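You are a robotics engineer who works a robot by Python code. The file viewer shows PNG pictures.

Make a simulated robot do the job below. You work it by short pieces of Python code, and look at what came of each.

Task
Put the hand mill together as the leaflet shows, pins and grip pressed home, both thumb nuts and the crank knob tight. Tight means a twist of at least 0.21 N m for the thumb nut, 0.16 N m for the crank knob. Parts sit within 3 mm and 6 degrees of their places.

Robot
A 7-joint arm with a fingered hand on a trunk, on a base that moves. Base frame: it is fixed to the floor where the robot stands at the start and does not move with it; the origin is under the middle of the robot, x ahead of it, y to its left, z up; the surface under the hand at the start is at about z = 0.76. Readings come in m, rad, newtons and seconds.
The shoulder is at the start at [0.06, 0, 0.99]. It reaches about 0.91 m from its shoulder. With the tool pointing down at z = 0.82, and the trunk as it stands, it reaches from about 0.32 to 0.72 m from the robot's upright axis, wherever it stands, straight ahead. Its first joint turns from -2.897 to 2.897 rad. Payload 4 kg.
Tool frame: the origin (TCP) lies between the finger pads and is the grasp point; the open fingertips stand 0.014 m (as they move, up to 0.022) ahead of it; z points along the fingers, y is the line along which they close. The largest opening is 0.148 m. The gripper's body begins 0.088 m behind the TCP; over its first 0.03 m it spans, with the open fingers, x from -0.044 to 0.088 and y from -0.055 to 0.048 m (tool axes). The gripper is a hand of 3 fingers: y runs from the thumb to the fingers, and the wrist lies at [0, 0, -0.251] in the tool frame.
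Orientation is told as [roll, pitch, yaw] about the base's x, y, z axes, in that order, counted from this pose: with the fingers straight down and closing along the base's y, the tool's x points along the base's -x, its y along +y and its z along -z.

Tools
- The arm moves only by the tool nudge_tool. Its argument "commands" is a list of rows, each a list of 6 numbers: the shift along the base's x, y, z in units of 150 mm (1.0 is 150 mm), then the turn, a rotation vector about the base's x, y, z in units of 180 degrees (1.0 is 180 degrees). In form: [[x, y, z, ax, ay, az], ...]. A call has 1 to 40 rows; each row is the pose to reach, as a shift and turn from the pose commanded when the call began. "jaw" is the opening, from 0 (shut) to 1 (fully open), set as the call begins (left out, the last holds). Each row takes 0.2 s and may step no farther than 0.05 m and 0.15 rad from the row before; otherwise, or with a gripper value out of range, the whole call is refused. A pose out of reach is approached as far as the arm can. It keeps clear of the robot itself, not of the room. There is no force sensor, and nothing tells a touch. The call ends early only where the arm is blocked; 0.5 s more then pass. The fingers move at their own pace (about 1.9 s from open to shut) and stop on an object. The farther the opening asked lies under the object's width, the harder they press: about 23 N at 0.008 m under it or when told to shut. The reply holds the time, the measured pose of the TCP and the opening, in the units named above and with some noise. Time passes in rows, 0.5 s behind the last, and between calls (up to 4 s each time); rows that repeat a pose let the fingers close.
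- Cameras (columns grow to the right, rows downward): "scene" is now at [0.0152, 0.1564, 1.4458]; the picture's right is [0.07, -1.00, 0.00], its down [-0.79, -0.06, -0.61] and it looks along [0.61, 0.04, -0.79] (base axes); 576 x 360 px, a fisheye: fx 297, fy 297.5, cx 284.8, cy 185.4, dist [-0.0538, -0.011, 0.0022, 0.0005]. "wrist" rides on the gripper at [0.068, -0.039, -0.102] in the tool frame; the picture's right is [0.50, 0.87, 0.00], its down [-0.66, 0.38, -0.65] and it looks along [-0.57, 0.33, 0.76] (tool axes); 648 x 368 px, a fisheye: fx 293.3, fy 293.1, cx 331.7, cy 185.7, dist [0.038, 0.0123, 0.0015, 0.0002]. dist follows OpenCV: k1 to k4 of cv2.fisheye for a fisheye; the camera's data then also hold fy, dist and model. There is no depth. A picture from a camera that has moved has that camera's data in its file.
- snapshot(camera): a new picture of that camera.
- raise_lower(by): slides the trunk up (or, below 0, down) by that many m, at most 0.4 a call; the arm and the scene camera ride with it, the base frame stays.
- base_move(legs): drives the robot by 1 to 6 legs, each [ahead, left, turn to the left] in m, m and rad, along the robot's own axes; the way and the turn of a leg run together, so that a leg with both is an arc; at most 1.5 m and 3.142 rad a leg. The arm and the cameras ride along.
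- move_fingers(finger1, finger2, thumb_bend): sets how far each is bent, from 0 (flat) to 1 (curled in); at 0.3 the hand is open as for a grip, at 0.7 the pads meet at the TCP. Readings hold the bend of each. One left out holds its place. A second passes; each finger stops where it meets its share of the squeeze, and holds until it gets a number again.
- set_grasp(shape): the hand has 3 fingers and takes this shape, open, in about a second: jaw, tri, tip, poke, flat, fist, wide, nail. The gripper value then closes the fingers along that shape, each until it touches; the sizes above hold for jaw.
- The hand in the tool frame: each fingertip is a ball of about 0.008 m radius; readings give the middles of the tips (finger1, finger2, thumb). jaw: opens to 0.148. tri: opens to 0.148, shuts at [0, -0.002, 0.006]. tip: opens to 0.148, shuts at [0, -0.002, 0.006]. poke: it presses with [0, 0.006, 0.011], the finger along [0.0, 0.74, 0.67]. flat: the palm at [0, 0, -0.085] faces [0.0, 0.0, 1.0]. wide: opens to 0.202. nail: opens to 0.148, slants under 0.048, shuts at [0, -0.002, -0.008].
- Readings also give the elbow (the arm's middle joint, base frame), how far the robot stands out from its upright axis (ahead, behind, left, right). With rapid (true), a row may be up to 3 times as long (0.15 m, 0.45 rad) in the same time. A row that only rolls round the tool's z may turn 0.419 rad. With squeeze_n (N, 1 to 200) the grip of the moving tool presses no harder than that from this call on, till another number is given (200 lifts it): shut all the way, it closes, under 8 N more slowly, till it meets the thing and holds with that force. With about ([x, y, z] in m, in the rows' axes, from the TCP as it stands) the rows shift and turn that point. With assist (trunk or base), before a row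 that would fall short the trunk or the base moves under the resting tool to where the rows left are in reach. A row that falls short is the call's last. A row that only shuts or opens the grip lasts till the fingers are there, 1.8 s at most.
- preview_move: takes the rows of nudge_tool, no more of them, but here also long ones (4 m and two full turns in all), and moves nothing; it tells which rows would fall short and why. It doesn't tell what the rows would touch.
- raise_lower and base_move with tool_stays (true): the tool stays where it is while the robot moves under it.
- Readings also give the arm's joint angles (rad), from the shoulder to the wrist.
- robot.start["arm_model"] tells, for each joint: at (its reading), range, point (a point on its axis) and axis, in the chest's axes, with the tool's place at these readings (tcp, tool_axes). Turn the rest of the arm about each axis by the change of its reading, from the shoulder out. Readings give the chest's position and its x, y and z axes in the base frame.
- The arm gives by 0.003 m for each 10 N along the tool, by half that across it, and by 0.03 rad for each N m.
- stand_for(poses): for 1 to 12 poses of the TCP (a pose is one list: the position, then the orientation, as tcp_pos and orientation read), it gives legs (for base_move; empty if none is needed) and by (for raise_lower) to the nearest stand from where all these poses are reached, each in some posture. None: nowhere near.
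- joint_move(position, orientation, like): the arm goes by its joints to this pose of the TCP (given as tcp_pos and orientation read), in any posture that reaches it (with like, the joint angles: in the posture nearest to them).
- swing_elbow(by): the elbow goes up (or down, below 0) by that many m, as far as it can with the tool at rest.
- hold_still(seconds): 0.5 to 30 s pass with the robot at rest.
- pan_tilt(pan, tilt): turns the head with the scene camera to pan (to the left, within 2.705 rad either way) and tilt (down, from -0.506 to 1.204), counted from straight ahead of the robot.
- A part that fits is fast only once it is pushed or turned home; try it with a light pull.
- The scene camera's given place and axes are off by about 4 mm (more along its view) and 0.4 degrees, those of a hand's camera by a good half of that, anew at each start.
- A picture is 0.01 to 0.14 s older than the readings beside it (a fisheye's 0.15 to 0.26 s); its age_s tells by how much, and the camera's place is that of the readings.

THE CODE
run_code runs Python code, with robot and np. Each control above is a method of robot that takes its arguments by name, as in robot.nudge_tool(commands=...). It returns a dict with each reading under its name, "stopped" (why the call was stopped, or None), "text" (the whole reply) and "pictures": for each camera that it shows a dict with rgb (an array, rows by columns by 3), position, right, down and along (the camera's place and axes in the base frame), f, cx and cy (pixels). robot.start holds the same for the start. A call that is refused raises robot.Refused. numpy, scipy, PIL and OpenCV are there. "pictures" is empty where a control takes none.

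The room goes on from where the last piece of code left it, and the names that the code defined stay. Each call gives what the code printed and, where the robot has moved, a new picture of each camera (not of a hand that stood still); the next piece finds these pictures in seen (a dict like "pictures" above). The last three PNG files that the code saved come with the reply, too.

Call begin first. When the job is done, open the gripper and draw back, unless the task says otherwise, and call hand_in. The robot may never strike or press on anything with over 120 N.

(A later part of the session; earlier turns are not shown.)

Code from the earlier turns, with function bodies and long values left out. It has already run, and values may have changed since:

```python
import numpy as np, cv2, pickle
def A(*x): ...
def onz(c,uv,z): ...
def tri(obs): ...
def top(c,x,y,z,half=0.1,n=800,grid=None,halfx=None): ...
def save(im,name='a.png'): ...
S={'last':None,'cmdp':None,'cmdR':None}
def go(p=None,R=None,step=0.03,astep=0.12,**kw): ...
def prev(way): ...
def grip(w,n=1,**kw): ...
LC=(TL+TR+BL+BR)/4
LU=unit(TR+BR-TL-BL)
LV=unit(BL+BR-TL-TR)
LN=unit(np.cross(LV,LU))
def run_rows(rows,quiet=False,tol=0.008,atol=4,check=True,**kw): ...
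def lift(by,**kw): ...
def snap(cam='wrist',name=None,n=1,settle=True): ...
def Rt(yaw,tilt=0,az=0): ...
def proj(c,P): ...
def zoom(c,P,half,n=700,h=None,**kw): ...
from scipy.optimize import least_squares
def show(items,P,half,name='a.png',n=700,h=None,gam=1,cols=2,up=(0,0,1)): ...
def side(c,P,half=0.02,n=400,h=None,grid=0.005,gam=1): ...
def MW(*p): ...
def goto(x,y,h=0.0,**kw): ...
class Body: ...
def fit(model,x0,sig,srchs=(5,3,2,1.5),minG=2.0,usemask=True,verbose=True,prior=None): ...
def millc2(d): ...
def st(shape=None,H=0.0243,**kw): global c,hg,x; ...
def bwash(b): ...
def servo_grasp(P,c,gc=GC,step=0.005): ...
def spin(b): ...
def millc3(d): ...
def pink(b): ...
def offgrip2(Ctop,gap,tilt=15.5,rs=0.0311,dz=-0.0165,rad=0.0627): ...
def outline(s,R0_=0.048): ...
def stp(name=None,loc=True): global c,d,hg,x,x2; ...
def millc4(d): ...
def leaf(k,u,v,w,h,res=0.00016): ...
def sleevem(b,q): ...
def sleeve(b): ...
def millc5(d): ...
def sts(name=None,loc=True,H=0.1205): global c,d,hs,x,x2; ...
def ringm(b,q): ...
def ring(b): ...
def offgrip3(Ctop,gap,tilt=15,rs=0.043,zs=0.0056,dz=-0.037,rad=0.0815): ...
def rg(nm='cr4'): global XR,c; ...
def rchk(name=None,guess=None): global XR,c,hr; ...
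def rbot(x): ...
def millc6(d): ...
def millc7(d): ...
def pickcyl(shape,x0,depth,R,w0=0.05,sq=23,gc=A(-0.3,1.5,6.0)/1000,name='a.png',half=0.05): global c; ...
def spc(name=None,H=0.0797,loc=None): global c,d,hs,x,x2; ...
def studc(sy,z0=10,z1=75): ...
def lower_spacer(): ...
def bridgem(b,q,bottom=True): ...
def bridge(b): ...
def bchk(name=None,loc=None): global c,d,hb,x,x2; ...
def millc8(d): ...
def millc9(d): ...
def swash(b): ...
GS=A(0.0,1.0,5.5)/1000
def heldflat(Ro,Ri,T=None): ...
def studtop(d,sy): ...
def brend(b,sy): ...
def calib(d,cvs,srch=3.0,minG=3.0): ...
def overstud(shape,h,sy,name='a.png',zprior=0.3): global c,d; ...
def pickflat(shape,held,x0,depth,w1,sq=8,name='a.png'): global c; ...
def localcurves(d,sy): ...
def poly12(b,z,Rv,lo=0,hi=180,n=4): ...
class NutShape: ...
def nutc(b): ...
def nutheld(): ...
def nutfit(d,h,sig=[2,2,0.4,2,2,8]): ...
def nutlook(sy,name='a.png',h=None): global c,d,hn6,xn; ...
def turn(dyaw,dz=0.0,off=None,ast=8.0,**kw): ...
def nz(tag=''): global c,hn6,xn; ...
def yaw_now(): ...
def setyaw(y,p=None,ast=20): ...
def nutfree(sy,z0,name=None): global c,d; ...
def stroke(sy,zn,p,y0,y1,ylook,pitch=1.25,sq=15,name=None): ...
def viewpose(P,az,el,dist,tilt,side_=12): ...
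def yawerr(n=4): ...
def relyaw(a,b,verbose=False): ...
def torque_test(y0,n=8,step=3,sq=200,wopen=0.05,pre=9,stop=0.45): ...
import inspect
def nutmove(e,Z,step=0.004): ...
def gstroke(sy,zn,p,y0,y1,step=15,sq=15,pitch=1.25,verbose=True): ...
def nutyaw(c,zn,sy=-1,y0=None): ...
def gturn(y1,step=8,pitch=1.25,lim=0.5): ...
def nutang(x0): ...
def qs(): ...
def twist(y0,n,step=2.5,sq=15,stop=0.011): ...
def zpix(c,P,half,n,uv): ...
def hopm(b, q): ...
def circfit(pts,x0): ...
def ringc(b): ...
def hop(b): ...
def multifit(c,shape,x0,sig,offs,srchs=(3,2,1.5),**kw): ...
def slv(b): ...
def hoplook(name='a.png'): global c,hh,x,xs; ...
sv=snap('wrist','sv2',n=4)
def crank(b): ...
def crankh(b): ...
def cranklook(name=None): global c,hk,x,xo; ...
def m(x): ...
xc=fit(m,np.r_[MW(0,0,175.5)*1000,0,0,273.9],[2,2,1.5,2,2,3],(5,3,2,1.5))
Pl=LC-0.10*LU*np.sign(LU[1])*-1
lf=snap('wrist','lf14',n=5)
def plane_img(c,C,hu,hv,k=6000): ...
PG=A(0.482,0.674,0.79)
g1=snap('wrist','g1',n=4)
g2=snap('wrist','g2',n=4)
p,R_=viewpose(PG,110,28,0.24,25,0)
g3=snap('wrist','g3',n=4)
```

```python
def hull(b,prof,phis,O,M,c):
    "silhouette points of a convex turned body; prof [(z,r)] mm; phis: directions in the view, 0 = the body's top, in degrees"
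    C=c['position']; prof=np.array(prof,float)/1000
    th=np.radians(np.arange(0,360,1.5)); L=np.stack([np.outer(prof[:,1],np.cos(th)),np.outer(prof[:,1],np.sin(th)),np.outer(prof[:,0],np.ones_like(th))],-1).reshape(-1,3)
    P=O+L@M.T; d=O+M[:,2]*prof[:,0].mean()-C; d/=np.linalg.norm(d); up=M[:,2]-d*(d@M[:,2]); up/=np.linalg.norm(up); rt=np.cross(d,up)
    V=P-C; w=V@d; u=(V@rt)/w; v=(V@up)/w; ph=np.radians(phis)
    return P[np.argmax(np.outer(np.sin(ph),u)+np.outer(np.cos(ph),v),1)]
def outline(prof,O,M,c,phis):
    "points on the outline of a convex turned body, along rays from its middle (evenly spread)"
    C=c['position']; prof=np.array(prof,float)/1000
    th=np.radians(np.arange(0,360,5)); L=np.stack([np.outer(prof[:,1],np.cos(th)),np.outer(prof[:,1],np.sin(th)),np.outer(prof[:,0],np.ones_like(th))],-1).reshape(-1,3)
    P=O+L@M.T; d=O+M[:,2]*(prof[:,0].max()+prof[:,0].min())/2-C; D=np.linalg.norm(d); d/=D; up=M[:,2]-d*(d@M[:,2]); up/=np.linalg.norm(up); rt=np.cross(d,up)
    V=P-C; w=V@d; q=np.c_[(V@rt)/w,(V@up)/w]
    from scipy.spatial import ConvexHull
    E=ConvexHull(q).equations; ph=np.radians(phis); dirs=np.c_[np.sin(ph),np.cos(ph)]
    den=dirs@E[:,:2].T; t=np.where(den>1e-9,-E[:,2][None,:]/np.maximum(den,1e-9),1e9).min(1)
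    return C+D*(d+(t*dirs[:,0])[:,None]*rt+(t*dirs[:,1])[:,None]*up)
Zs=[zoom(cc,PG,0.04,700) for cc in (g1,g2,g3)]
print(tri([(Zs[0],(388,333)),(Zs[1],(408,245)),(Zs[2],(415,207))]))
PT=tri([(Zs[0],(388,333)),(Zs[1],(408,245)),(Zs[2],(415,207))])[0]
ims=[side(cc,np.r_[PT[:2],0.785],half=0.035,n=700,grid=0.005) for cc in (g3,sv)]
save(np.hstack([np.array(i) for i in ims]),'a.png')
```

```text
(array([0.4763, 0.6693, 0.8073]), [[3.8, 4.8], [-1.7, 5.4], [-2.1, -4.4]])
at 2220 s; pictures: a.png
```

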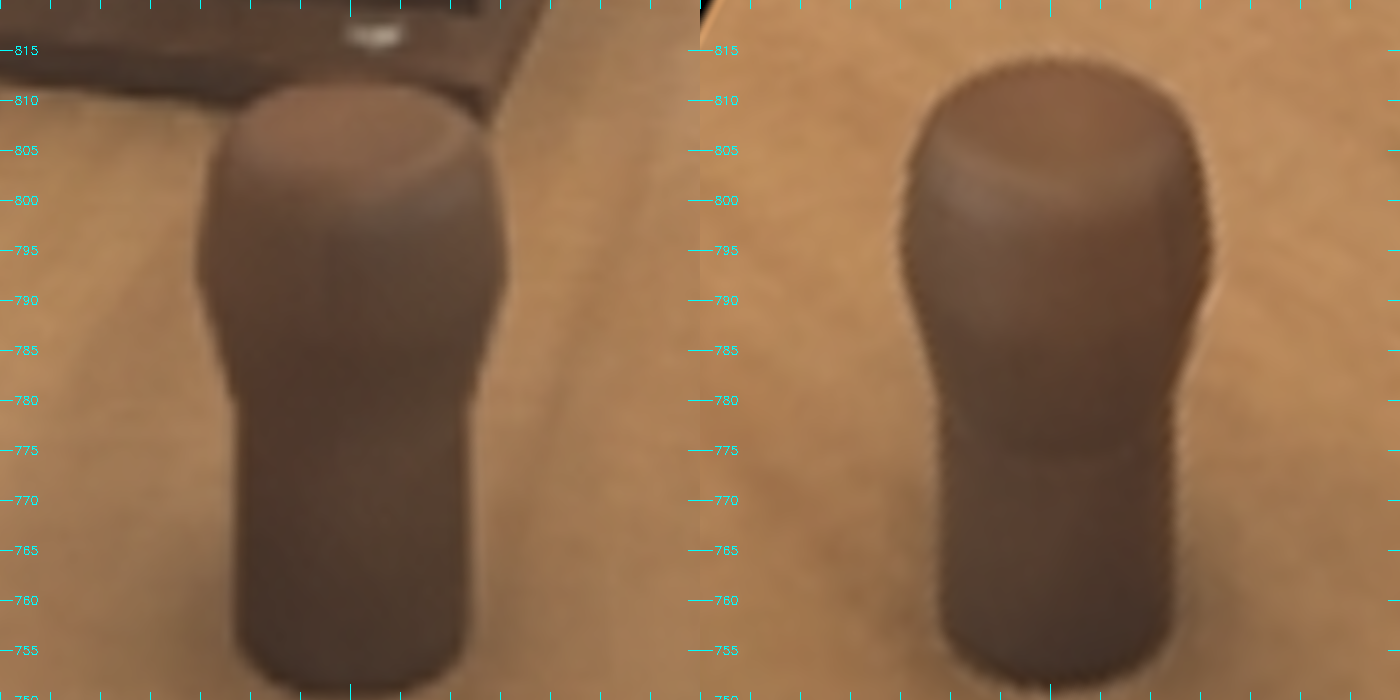

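```python
b=Body(g1,A(0,0,0),np.eye(3)); print({k:type(v) for k,v in vars(b).items()}); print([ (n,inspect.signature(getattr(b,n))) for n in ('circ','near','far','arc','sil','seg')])
```

```text
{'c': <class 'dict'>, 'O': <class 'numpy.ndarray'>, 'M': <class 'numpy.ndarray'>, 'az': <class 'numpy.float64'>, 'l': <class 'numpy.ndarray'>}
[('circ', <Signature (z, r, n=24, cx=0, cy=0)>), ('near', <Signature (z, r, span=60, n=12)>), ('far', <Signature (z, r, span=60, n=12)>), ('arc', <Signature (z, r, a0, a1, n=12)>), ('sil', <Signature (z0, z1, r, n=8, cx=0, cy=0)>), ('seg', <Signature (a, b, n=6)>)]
at 2220 s; pictures: none, as the robot has not moved
```

```python
def gripm(b,q,stem=True,ph=np.arange(-120,121,10)):
    r0,r1,z1,r2,z2,rs,z3,H=q
    cv=[outline([(0,r0),(-z1,r1),(-z2,r2),(-z3,rs)],b.O,b.M,b.c,ph)]
    if stem: cv+=[b.near(-H,rs,65,12)]
    return cv
def m(x):
    out=[]
    for cc in (g1,g2,g3):
        b=Body(cc,x[:3]/1000,np.eye(3)); q=np.r_[x[3:10],x[2]-759.5]; cv=gripm(b,q)
        if cc is g3: cv+=b.sil(-q[-1]+2,-q[6]-3,q[5],8)
        out.append((cc,cv))
    return out
xg=fit(m,np.r_[476.3,669.3,807.5,11,13.6,2.5,15.5,13.5,11.7,26.5],[2,2,2,1,1,1,1,2,1,2],(3,2,1.5)); print(np.round(xg,2))
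show(m(xg),A(0.4763,0.6693,0.785),0.035,'a.png',700)
```

```text
fit n 127 of 127 med 0.20 in0.5 0.87 sd [0.05 0.06 0.42 0.79 0.12 0.46]
[475.95 669.5  807.37  11.3   14.23   1.92  15.55  12.88  11.79  27.55]
at 2220 s; pictures: a.png
```

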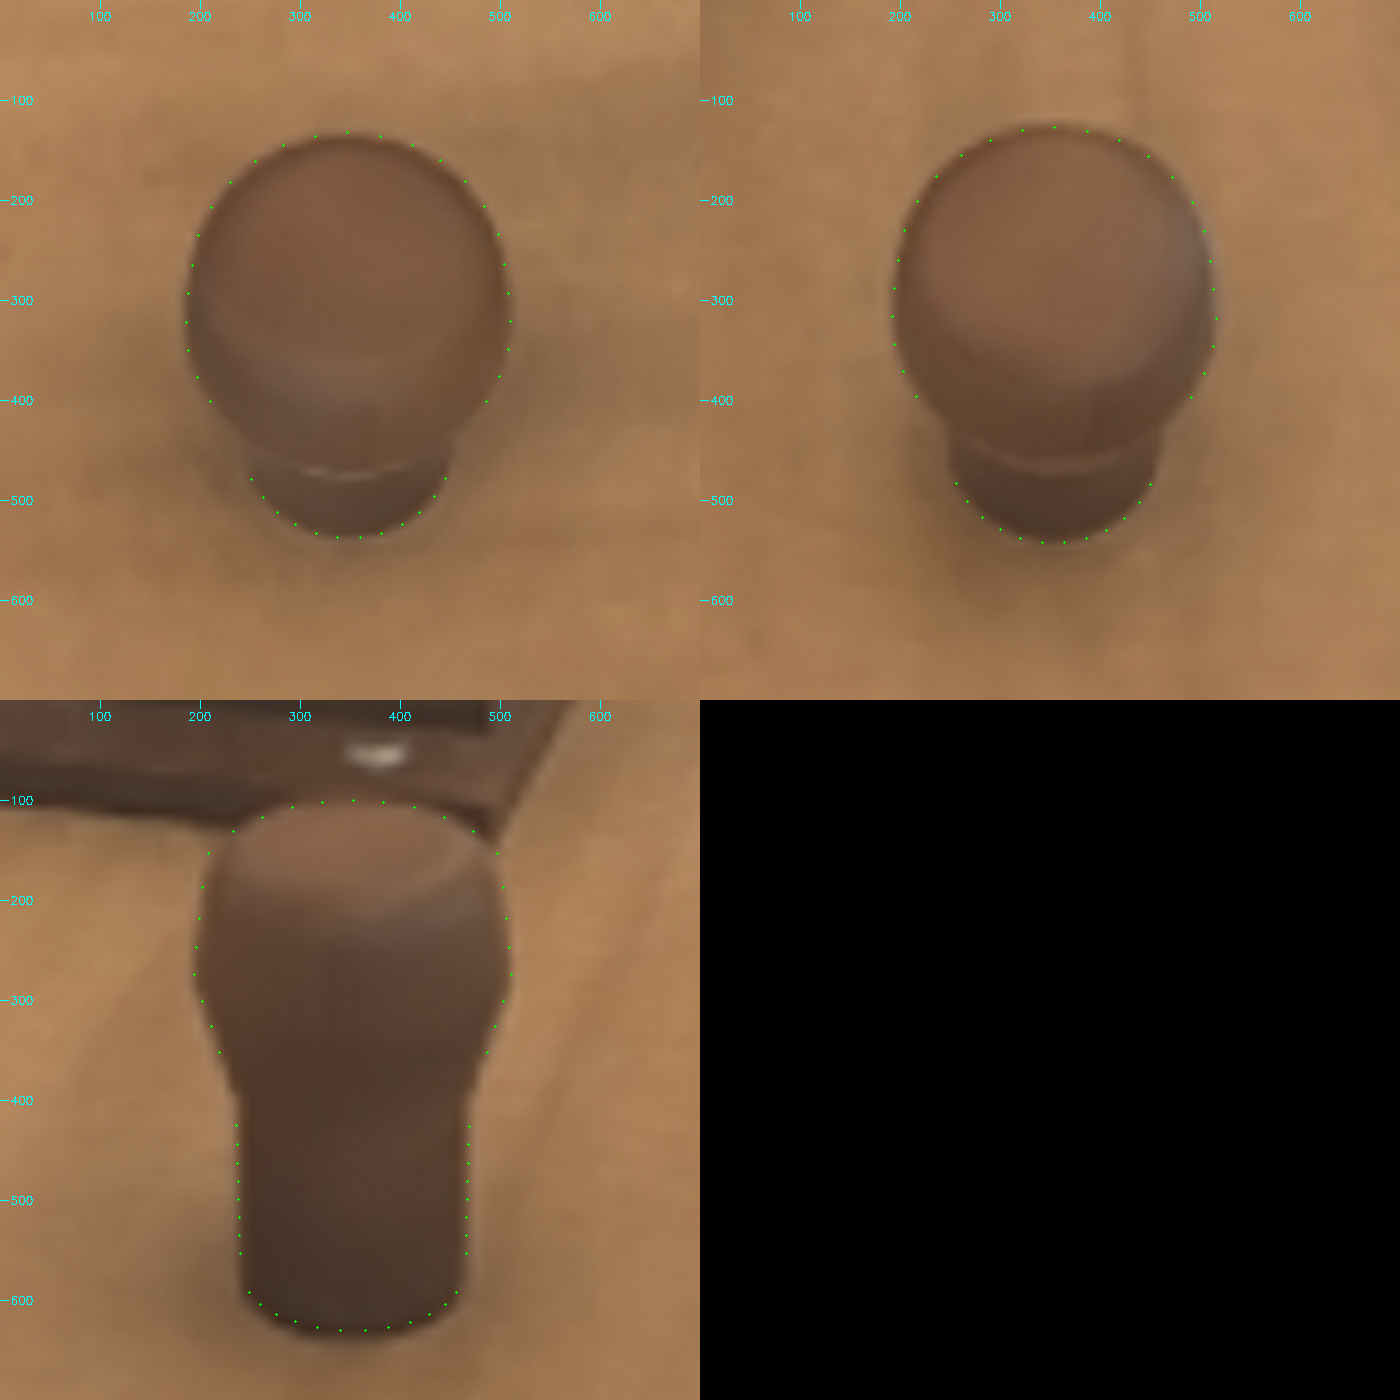

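```python
GQ=np.r_[xg[3:10],47.9]; XG=xg[:3].copy()
go(p+A(0,0,0.06),R_); go(A(0.40,0.72,1.02),Rt(260)); setyaw(330,A(0.38,0.70,1.08))
lift(0.08)
goto(-0.06,0.0); goto(-0.06,-0.60)
print(S['last']['robot x, y, heading'],S['cmdp'],S['last']['stands out'])
go(A(0.25,-0.30,1.16))
```

```text
at [0.4475 0.7654 0.9064] err mm [-0.9 -0.4  3. ] rot err [ 0.1 -0.2  0.3] w 0.1062 q [-0.72  0.57 -0.41  1.93 -0.35  0.71  0.81]
at [0.3989 0.7192 1.0185] err mm [-1.1 -0.8 -1.5] rot err [-0.  -0.2  0.1] w 0.1063 q [-0.31  0.19 -0.29  1.96  0.06  1.    0.17]
t 2226.3 tcp [0.3795, 0.7005, 1.1448] rpy [  0.2  -0.1 -30.2] w 0.1063 bend [0.4, 0.41, 0.42] q [-0.24  0.06 -0.24  1.92  0.02  1.16 -1.05] stop None
t 2231.1 tcp [0.3647, -0.0077, 1.145] rpy [  0.1  -0.2 -30.6] w 0.1063 bend [0.4, 0.41, 0.42] q [-0.24  0.06 -0.24  1.92  0.01  1.16 -1.05] stop None
[-0.0643, -0.0078, -0.007]
t 2235.3 tcp [0.3714, -0.5907, 1.1453] rpy [  0.1  -0.3 -30.3] w 0.1063 bend [0.4, 0.41, 0.42] q [-0.24  0.06 -0.24  1.92  0.02  1.16 -1.05] stop None
[-0.0582, -0.593, -0.0]
[-0.0582, -0.5929, -0.0] [ 0.3715 -0.5899  1.1448] [0.51, 0.351, 0.329, 0.325]
at [ 0.2479 -0.3003  1.1602] err mm [-2.1 -0.3  0.2] rot err [-0.1 -0.1 -0.1] w 0.1063 q [-0.66  0.08  0.22  1.84 -0.02  1.22 -0.15]
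at 2239 s; pictures: scene, wrist
```

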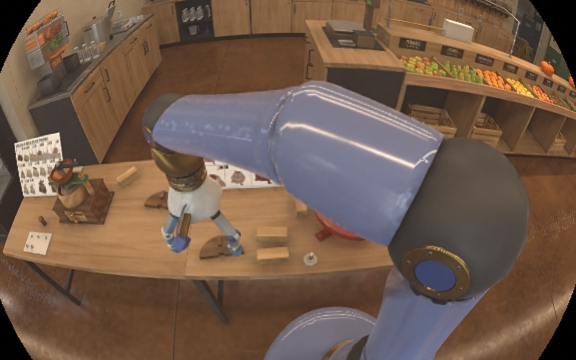

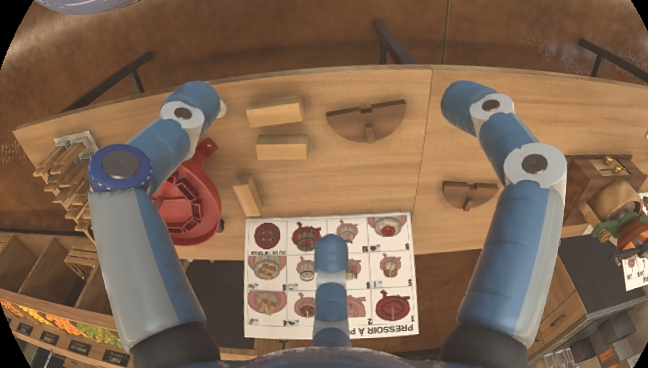

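```python
go(A(0.40,-0.56,1.14)); 
goto(0.08,-0.56)
print(S['last']['chest position'],S['last']['robot x, y, heading'])
go(A(0.70,-0.57,1.10)); n1=snap('wrist','n1',n=3)
save(top(n1,0.72,-0.62,0.77,half=0.2,n=1000,grid=0.05),'a.png')
```

```text
at [ 0.3993 -0.5621  1.1411] err mm [-0.7 -2.1  1.1] rot err [0.1 0.1 0. ] w 0.1063 q [-0.2   0.14 -0.14  1.82  0.02  1.18 -0.99]
t 2243.1 tcp [0.5386, -0.5307, 1.1419] rpy [  0.1  -0.2 -30.4] w 0.1063 bend [0.4, 0.41, 0.42] q [-0.2   0.14 -0.14  1.82  0.02  1.17 -0.99] stop None
[0.0822, -0.5569, -0.002]
[0.082, -0.5586, 1.156] [0.0819, -0.557, -0.002]
at [ 0.6989 -0.5693  1.0999] err mm [-1.1  0.7 -0.1] rot err [0.  0.2 0. ] w 0.1063 q [-0.06  0.67 -0.14  1.17  0.09  1.32 -1.11]
at 2246 s; pictures: scene, wrist, a.png
```

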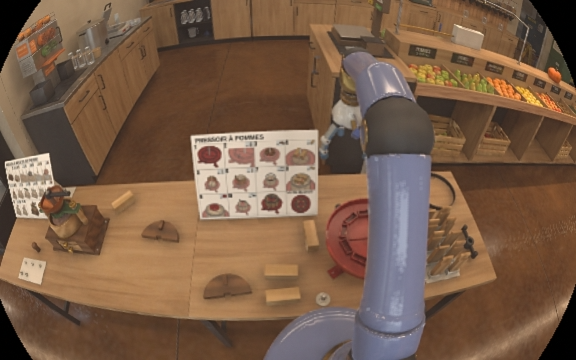

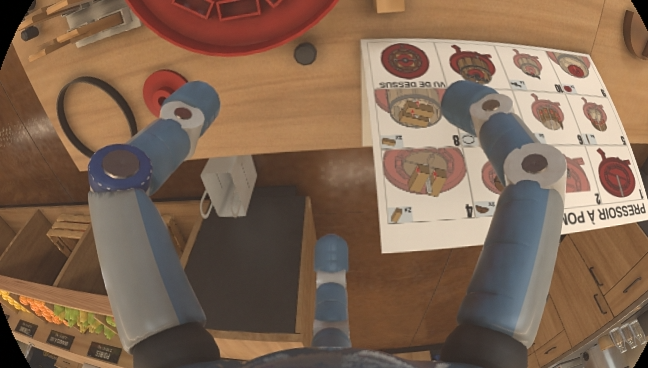

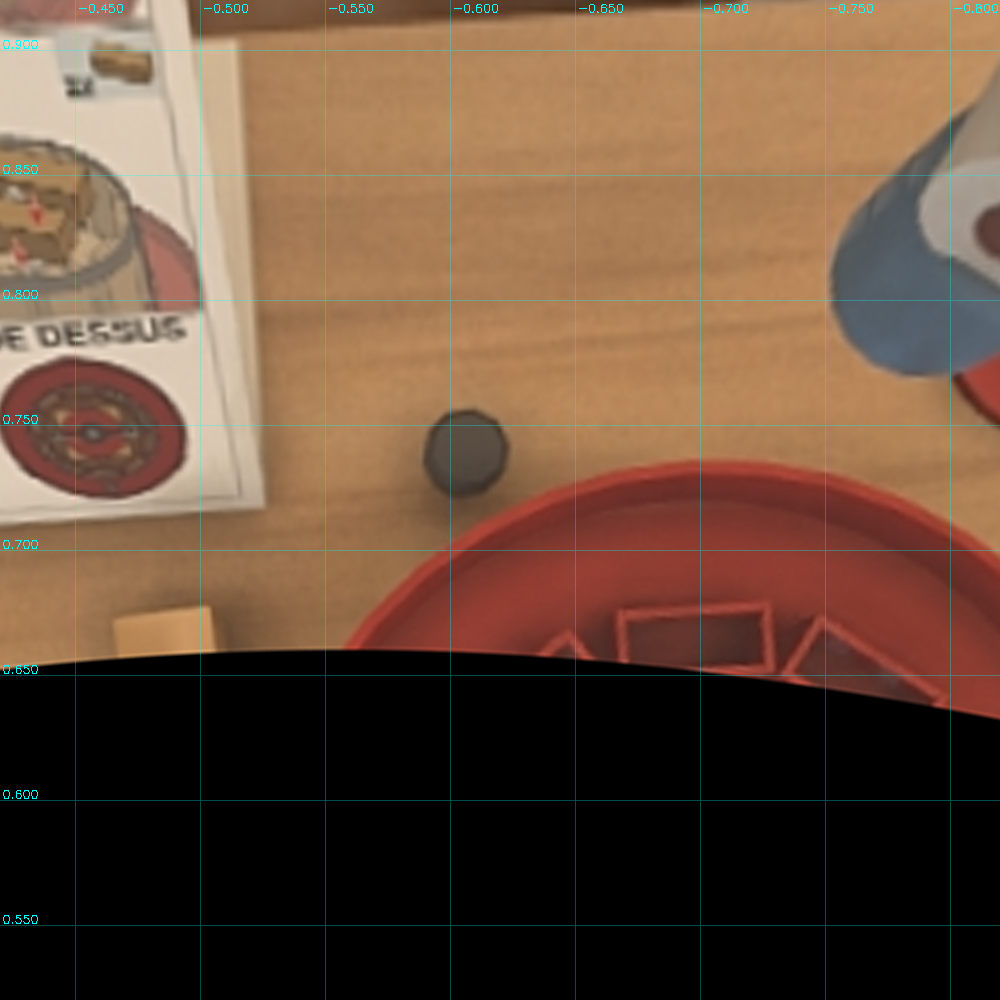

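```python
grip(0.05)
setyaw(330,A(0.64,-0.60,1.12)); n2=snap('wrist','n2',n=3)
setyaw(240,A(0.70,-0.62,1.11)); n3=snap('wrist','n3',n=3)
setyaw(160,A(0.72,-0.62,1.11)); n4=snap('wrist','n4',n=3)
save(np.vstack([np.hstack([cv2.resize(k['rgb'],None,fx=1.15,fy=1.15) for k in (n2,n3)]),np.hstack([cv2.resize(k['rgb'],None,fx=1.15,fy=1.15) for k in (n4,n1)])]),'a.png')
```

```text
at [ 0.6991 -0.5692  1.0994] err mm [-0.9  0.8 -0.6] rot err [ 0.  -0.1  0. ] w 0.0501 q [-0.06  0.66 -0.14  1.17  0.09  1.31 -1.11]
Traceback (most recent call last):
  File "code312", line 2, in <module>
    setyaw(330,A(0.64,-0.60,1.12)); n2=snap('wrist','n2',n=3)
    ~~~~~~^^^^^^^^^^^^^^^^^^^^^^^^
  File "code233", line 7, in setyaw
    return run_rows([(p0+(p-p0)*i/n,Rt(y0+(y-y0)*i/n)) for i in range(1,n+1)],quiet=True)
Refused: row 1 steps farther than a row can; nothing moved
at 2248 s; pictures: scene, wrist
```

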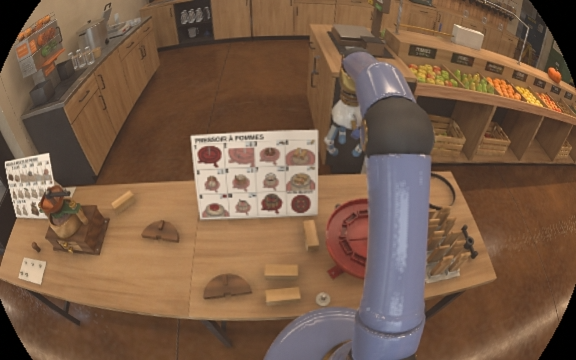

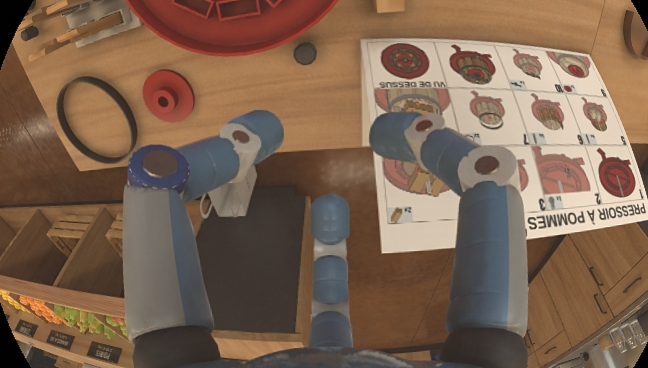

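```python
def setyaw(y,p=None,ast=20):
    y0=yaw_now(); p0=S['cmdp'].copy(); p=p0 if p is None else np.array(p); n=max(1,int(np.ceil(abs(y-y0)/8)),int(np.ceil(np.linalg.norm(p-p0)/0.03)))
    return run_rows([(p0+(p-p0)*i/n,Rt(y0+(y-y0)*i/n)) for i in range(1,n+1)],quiet=True)
setyaw(330,A(0.64,-0.57,1.14)); n2=snap('wrist','n2',n=3)
setyaw(240,A(0.70,-0.60,1.12)); n3=snap('wrist','n3',n=3)
setyaw(160,A(0.72,-0.60,1.12)); n4=snap('wrist','n4',n=3)
save(np.vstack([np.hstack([cv2.resize(k['rgb'],None,fx=1.15,fy=1.15) for k in (n2,n3)]),np.hstack([cv2.resize(k['rgb'],None,fx=1.15,fy=1.15) for k in (n4,n1)])]),'a.png')
```

```text
at 2255 s; pictures: scene, wrist, a.png
```

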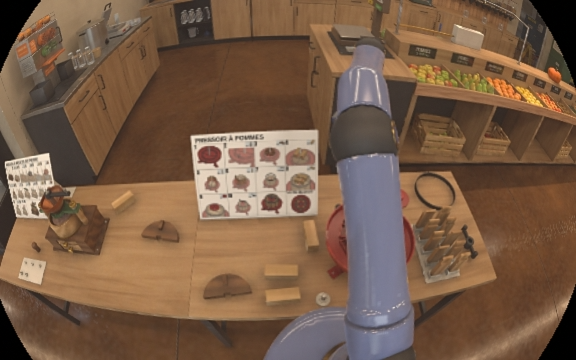

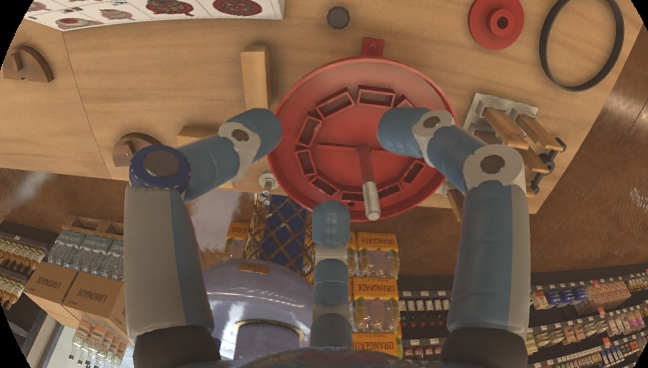

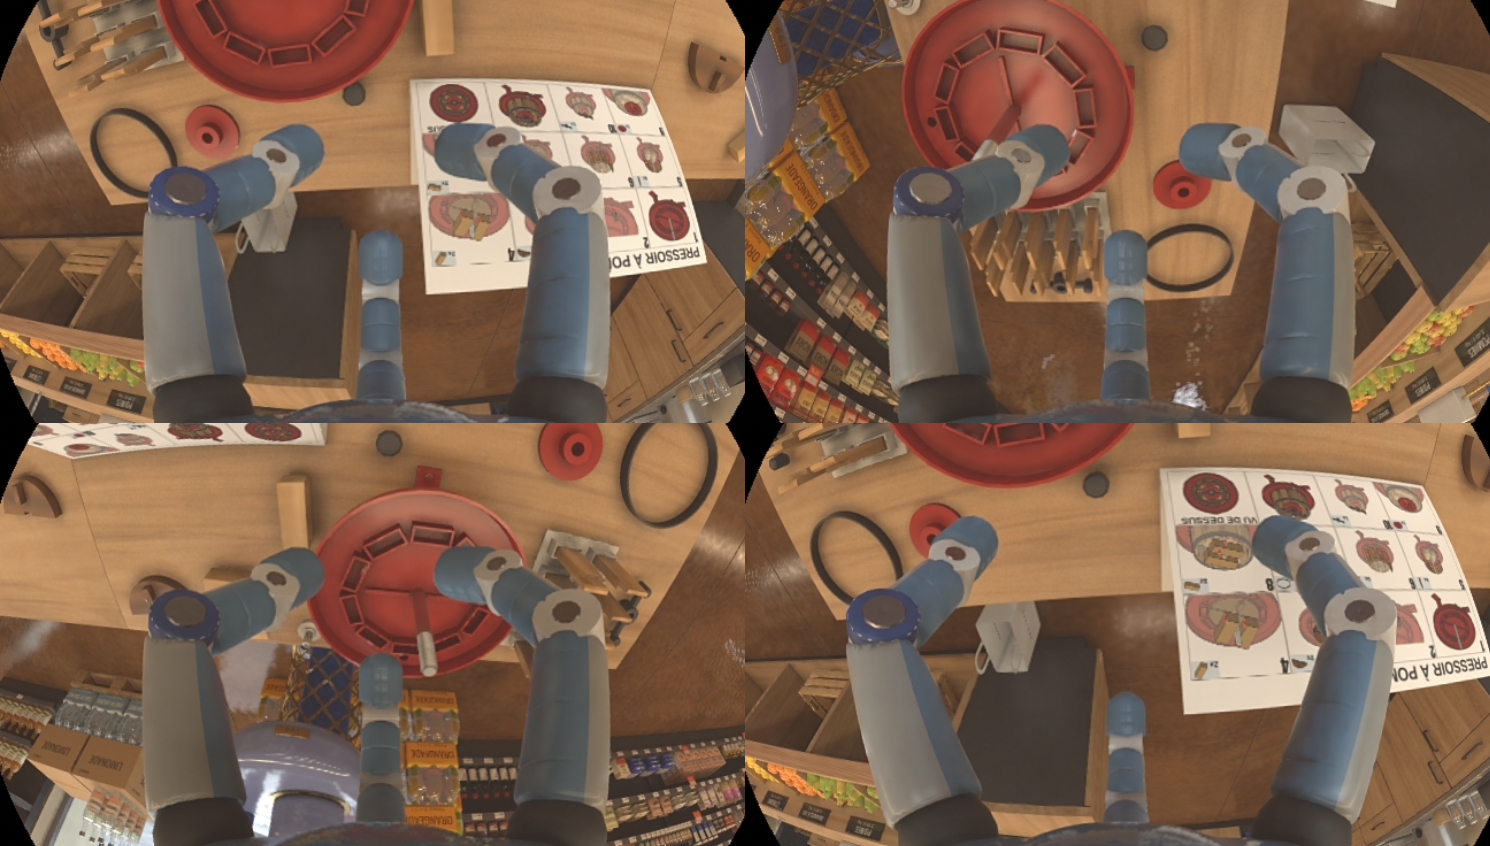

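```python
k=1.15
U=lambda u,v,col,row:((u-745*col)/k,(v-423*row)/k)
print('knob',tri([(n2,U(354,95,0,0)),(n3,U(1154,38,1,0)),(n4,U(389,443,0,1)),(n1,U(1096,486,1,1))]))
print('leaf bottom',tri([(n2,U(410,80,0,0)),(n1,U(1160,468,1,1)),(n4,U(325,444,0,1))]))
print('leaf top',tri([(n2,U(427,294,0,0)),(n1,U(1185,713,1,1))]))
def circfit(pts,x0):
    def f(x):
        r=[]
        for z,uvs in pts:
            for uv in uvs:
                Q=onz(z,uv,x[2]/1000)*1000; r.append(np.hypot(Q[0]-x[0],Q[1]-x[1])-x[3])
        return r
    r=least_squares(f,x0); print(np.round(r.x,2),np.round(r.fun,1)); return r.x
pan=circfit([(n2,[U(280,102,0,0),U(200,77,0,0),U(380,62,0,0),U(412,5,0,0)]),(n3,[U(903,90,1,0),U(1135,110,1,0),U(1030,211,1,0),U(1090,18,1,0)]),(n4,[U(420,489,0,1),U(308,600,0,1),U(520,550,0,1)]),(n1,[U(1010,488,1,1),U(1133,425,1,1)])],[580,-680,840,130])
for z in (0.95,1.0,1.03,1.06): print(z,onz(n4,U(429,672,0,1),z))
```

```text
knob (array([ 0.7359, -0.6066,  0.7839]), [[0.1, 0.3], [0.3, -0.4], [-1.0, -0.1], [-1.5, -0.5]])
leaf bottom (array([ 0.7192, -0.526 ,  0.7629]), [[0.2, -0.2], [-1.3, 0.2], [-1.1, -0.1]])
leaf top (array([ 0.814 , -0.5266,  1.0618]), [[-0.1, -0.4], [0.1, 0.5]])
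[ 567.71 -676.07  871.31  142.57] [-2.6  3.9  0.   0.2 -0.2  0.4  0.4  2.1  0.3 -1.5 -2.5 -1.5  1. ]
0.95 [ 0.5213 -0.6932  0.95  ]
1.0 [ 0.5726 -0.6735  1.    ]
1.03 [ 0.6033 -0.6617  1.03  ]
1.06 [ 0.6341 -0.6498  1.06  ]
at 2255 s; pictures: none, as the robot has not moved
```

```python
sc=snap('scene',None)
print('leg foot',onz(sc,(222,347),0.0),'edge',onz(sc,(250,319),0.7595),onz(sc,(440,298),0.7595))
setyaw(115,A(0.73,-0.615,1.10))
print(S['last']['joint angles'],S['last']['elbow'])
go(A(0.745,-0.625,0.98),step=0.02)
n5=snap('wrist','n5',n=4)
print(S['last']['joint angles'],S['last']['elbow'])
show([(n5,[]),(n3,[])],A(0.736,-0.6066,0.775),0.03,'a.png',700,gam=0.7)
```

```text
leg foot [ 0.3604 -0.068   0.    ] edge [ 0.3335 -0.3056  0.7595] [ 0.3579 -0.9215  0.7595]
[-0.251, 0.913, -0.829, 0.934, 0.627, 1.51, 2.316] [0.4194, -0.5118, 1.3387]
at [ 0.7445 -0.6233  0.9802] err mm [-0.5  1.7  0.2] rot err [0.2 0.1 0.2] w 0.0509 q [-0.23  1.06 -0.76  1.03  0.68  1.28  2.27]
[-0.23, 1.061, -0.756, 1.026, 0.679, 1.279, 2.276] [0.4445, -0.5127, 1.2964]
at 2260 s; pictures: scene, wrist, a.png
```

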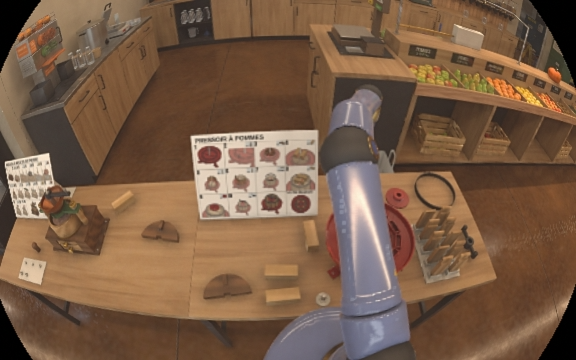

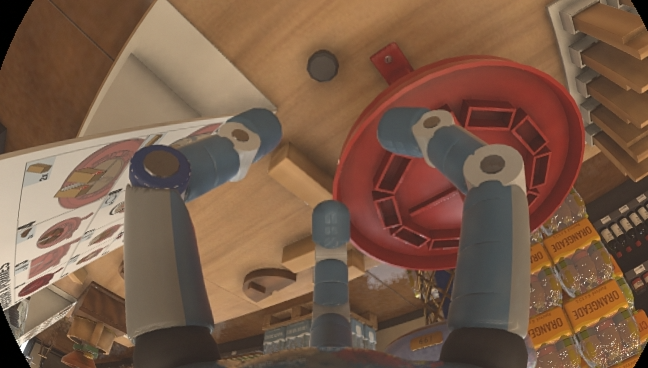

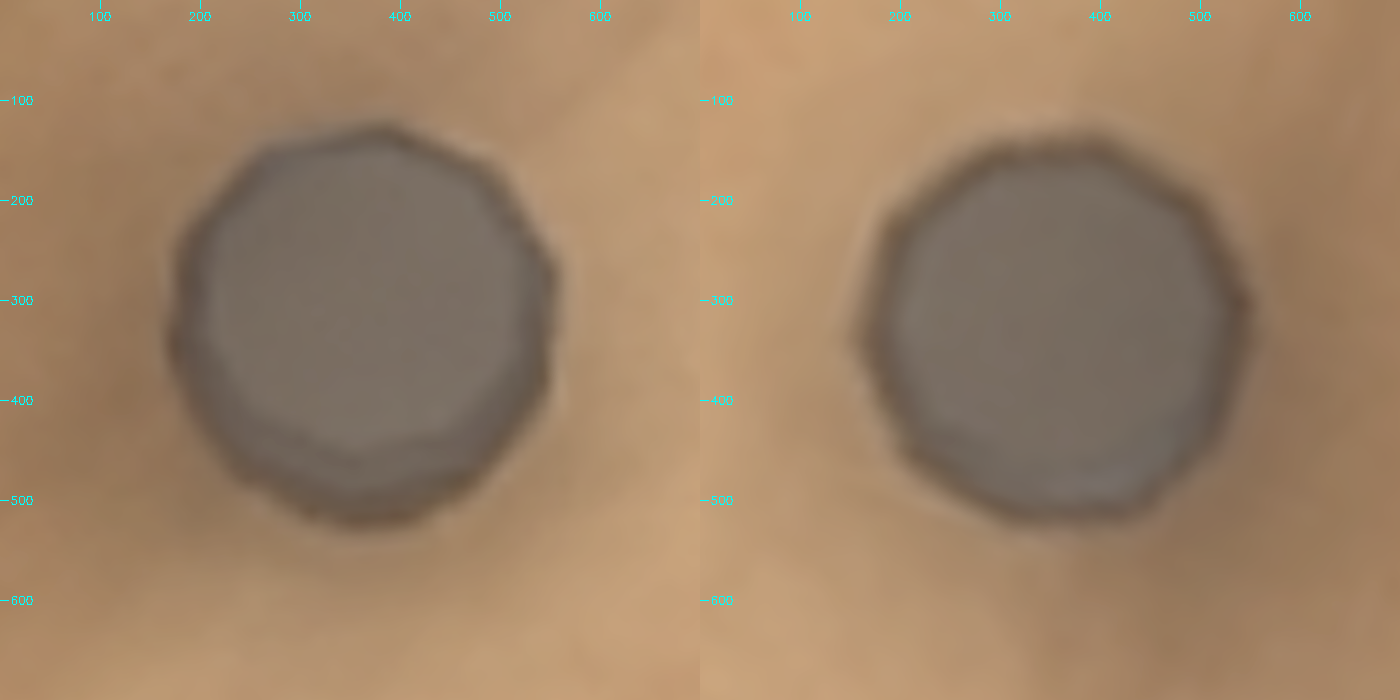

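```python
def m(x):
    return [(cc,[Body(cc,x[:3]/1000,np.eye(3)).arc(0,x[3],-60,100,50)]) for cc in (n1,n2,n3)]+[(cc,[Body(cc,x[:3]/1000,np.eye(3)).arc(0,x[3],60,200,40)]) for cc in (n4,n5)]
pan=fit(m,np.r_[567.7,-676,871,142.6],[4,4,6,4],(4,3,2,1.5)); print(pan)
Q=A(0.69,-0.62,0.86)
show(m(pan)[:1]+m(pan)[2:],Q,0.12,'a.png',700)
```

```text
fit n 152 of 230 med 0.17 in0.5 0.81 sd [0.23 0.15 0.3  0.26]
[ 564.0262 -677.1414  867.4865  145.1579]
at 2260 s; pictures: a.png
```

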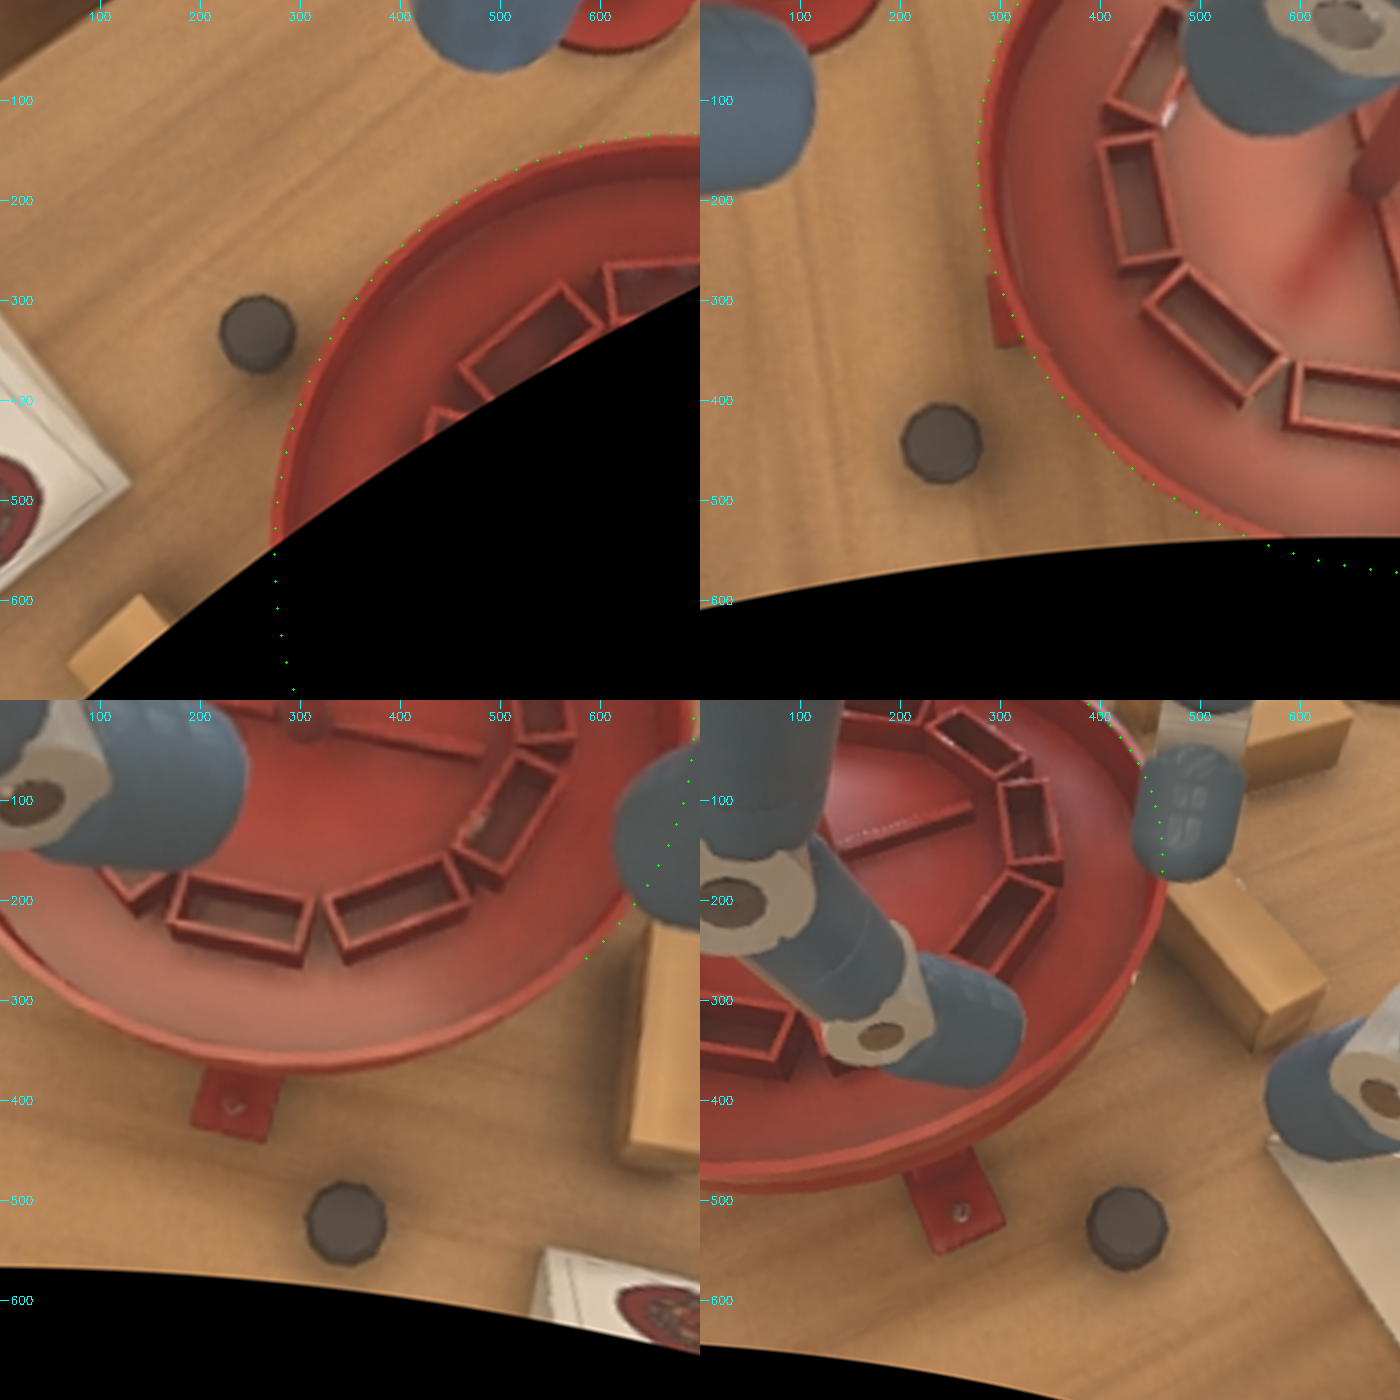

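```python
def handspheres(rt=33):
    S_=[]
    for dv in (A(0,-1,0),A(0.866,0.5,0),A(-0.866,0.5,0)):
        pts=[(38,-90,19),(61,-50,14),(rt+14,-14,11),(rt,6,9)]
        for a,b in zip(pts[:-1],pts[1:]):
            for t in np.linspace(0,1,8):
                r,z,rad=np.array(a)*(1-t)+np.array(b)*t; S_.append(np.r_[dv*r+A(0,0,z),rad])
    for z,r in [(-85,42),(-92,47),(-105,48),(-125,41),(-145,33),(-180,36),(-200,42),(-250,48),(-280,48)]:
        for a in np.radians(np.arange(0,360,8)): S_.append([r*np.cos(a),r*np.sin(a),z,0])
    for r in (60,80,95): S_.append([r*0.866,-r*0.5,-103,22])
    return np.array(S_)
HS=handspheres()
def clear(p,R):
    P=p*1000+HS[:,:3]@R.T; rad=HS[:,3]
    dr=np.hypot(P[:,0]-pan[0],P[:,1]-pan[1])-pan[3]; dz=np.maximum(P[:,2]-pan[2],835-P[:,2])
    dp=np.where((dr<0)&(dz<0),np.maximum(dr,dz),np.hypot(np.maximum(dr,0),np.maximum(dz,0)))-rad
    dy=-527-P[:,1]; dx=(716+0.317*(P[:,2]-763)-P[:,0])*0.95; dz=P[:,2]-1063
    dl=np.sqrt(np.maximum(dy,0)**2+np.maximum(dx,0)**2+np.maximum(dz,0)**2)-rad
    return round(dp.min(),1),round(dl.min(),1)
KN=A(0.7359,-0.6066,0.7839)
R_=Rt(112,8,180); print('tool z',R_[:,2])
for yaw in (108,112,116):
  for tilt,az in ((0,180),(4,190),(6,180),(6,200),(8,180),(8,200)):
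    R_=Rt(yaw,tilt,az); p=KN+A(0,0,-0.006)-R_@GS
    print(yaw,tilt,az,[clear(p+A(0,0,h),R_) for h in (0,0.02,0.05,0.08,0.12)])
```

```text
tool z [-0.1392  0.     -0.9903]
108 0 180 [(np.float64(0.9), np.float64(33.6)), (np.float64(1.4), np.float64(35.1)), (np.float64(4.3), np.float64(37.8)), (np.float64(11.0), np.float64(41.4)), (np.float64(30.1), np.float64(46.4))]
108 4 190 [(np.float64(5.3), np.float64(30.8)), (np.float64(5.3), np.float64(31.8)), (np.float64(7.3), np.float64(34.2)), (np.float64(12.4), np.float64(37.6)), (np.float64(30.7), np.float64(43.0))]
108 6 180 [(np.float64(7.2), np.float64(31.7)), (np.float64(7.2), np.float64(32.4)), (np.float64(8.7), np.float64(34.4)), (np.float64(12.8), np.float64(37.3)), (np.float64(30.6), np.float64(42.2))]
108 6 200 [(np.float64(7.1), np.float64(27.9)), (np.float64(7.1), np.float64(28.5)), (np.float64(8.9), np.float64(30.7)), (np.float64(13.2), np.float64(34.0)), (np.float64(31.5), np.float64(39.3))]
108 8 180 [(np.float64(9.2), np.float64(31.3)), (np.float64(9.2), np.float64(32.0)), (np.float64(10.1), np.float64(33.5)), (np.float64(13.3), np.float64(35.9)), (np.float64(30.8), np.float64(40.6))]
108 8 200 [(np.float64(9.1), np.float64(25.4)), (np.float64(9.1), np.float64(26.9)), (np.float64(10.4), np.float64(28.7)), (np.float64(13.9), np.float64(31.3)), (np.float64(32.0), np.float64(36.3))]
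112 0 180 [(np.float64(0.9), np.float64(33.4)), (np.float64(5.5), np.float64(34.9)), (np.float64(8.0), np.float64(37.7)), (np.float64(13.8), np.float64(41.6)), (np.float64(31.5), np.float64(42.4))]
112 4 190 [(np.float64(6.9), np.float64(30.7)), (np.float64(9.4), np.float64(31.8)), (np.float64(11.0), np.float64(34.4)), (np.float64(15.1), np.float64(37.4)), (np.float64(32.0), np.float64(41.7))]
112 6 180 [(np.float64(9.7), np.float64(31.5)), (np.float64(10.8), np.float64(32.5)), (np.float64(12.3), np.float64(34.3)), (np.float64(15.5), np.float64(37.2)), (np.float64(31.8), np.float64(42.3))]
112 6 200 [(np.float64(10.4), np.float64(27.7)), (np.float64(11.2), np.float64(28.8)), (np.float64(12.4), np.float64(30.7)), (np.float64(15.9), np.float64(33.7)), (np.float64(32.7), np.float64(39.2))]
112 8 180 [(np.float64(12.4), np.float64(31.5)), (np.float64(12.4), np.float64(31.8)), (np.float64(13.7), np.float64(33.3)), (np.float64(16.0), np.float64(36.0)), (np.float64(31.9), np.float64(40.7))]
112 8 200 [(np.float64(13.2), np.float64(25.2)), (np.float64(13.2), np.float64(26.7)), (np.float64(14.0), np.float64(28.4)), (np.float64(16.5), np.float64(31.2)), (np.float64(33.1), np.float64(36.2))]
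116 0 180 [(np.float64(0.9), np.float64(33.4)), (np.float64(2.0), np.float64(35.0)), (np.float64(4.9), np.float64(37.7)), (np.float64(11.4), np.float64(38.4)), (np.float64(30.3), np.float64(38.4))]
116 4 190 [(np.float64(5.4), np.float64(30.7)), (np.float64(5.4), np.float64(31.7)), (np.float64(7.8), np.float64(34.1)), (np.float64(13.0), np.float64(37.5)), (np.float64(31.6), np.float64(37.8))]
116 6 180 [(np.float64(6.7), np.float64(31.6)), (np.float64(6.7), np.float64(32.2)), (np.float64(9.0), np.float64(34.3)), (np.float64(13.8), np.float64(37.2)), (np.float64(32.5), np.float64(38.4))]
116 6 200 [(np.float64(7.6), np.float64(27.8)), (np.float64(7.6), np.float64(28.4)), (np.float64(9.4), np.float64(30.6)), (np.float64(13.7), np.float64(33.9)), (np.float64(31.9), np.float64(36.6))]
116 8 180 [(np.float64(8.3), np.float64(31.2)), (np.float64(8.3), np.float64(31.9)), (np.float64(10.2), np.float64(33.4)), (np.float64(14.5), np.float64(35.8)), (np.float64(33.1), np.float64(38.4))]
116 8 200 [(np.float64(9.6), np.float64(25.3)), (np.float64(9.6), np.float64(26.7)), (np.float64(10.9), np.float64(28.6)), (np.float64(14.4), np.float64(31.2)), (np.float64(32.4), np.float64(36.0))]
at 2260 s; pictures: none, as the robot has not moved
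```

```python
goto(0.13,-0.56,tool_stays=True)
RK=Rt(112,7,195); pk=KN+A(0,0,-0.006)-RK@GS
print(pk,S['cmdp'])
prev([(pk+A(0,0,0.15),RK),(pk+A(0,0,0.06),RK),(pk,RK)])
go(pk+A(0,0,0.15),RK,step=0.02)
go(pk+A(0,0,0.07),RK,step=0.015)
n6=snap('wrist','n6',n=4); print(S['last']['elbow'])
show([(n6,[]),(n5,[])],A(0.736,-0.6066,0.775),0.03,'a.png',700,gam=0.7)
```

```text
t 2261.8 tcp [0.7449, -0.6235, 0.9806] rpy [ -0.1  -0.3 114.8] w 0.0509 bend [0.57, 0.56, 0.56] q [-0.33  0.92 -0.77  1.34  0.66  1.15  2.19] stop None
[0.1266, -0.5623, -0.006]
[ 0.7375 -0.6061  0.7832] [ 0.7443 -0.6235  0.9799]
every row is in reach
fingertips at the last pose, as now bent (base frame): [[0.733, -0.639, 0.78], [0.71, -0.587, 0.781], [0.767, -0.595, 0.774]]
at [ 0.7362 -0.6089  0.9348] err mm [-1.3 -2.8  1.6] rot err [ 0.3 -0.2  0.1] w 0.0509 q [-0.34  1.05 -0.76  1.25  0.64  1.21  2.31]
at [ 0.738  -0.6057  0.8549] err mm [0.5 0.4 1.7] rot err [ 0.3 -0.1  0.2] w 0.0509 q [-0.31  1.18 -0.7   1.24  0.7   1.08  2.3 ]
[0.5026, -0.4881, 1.2601]
at 2265 s; pictures: scene, wrist, a.png
```

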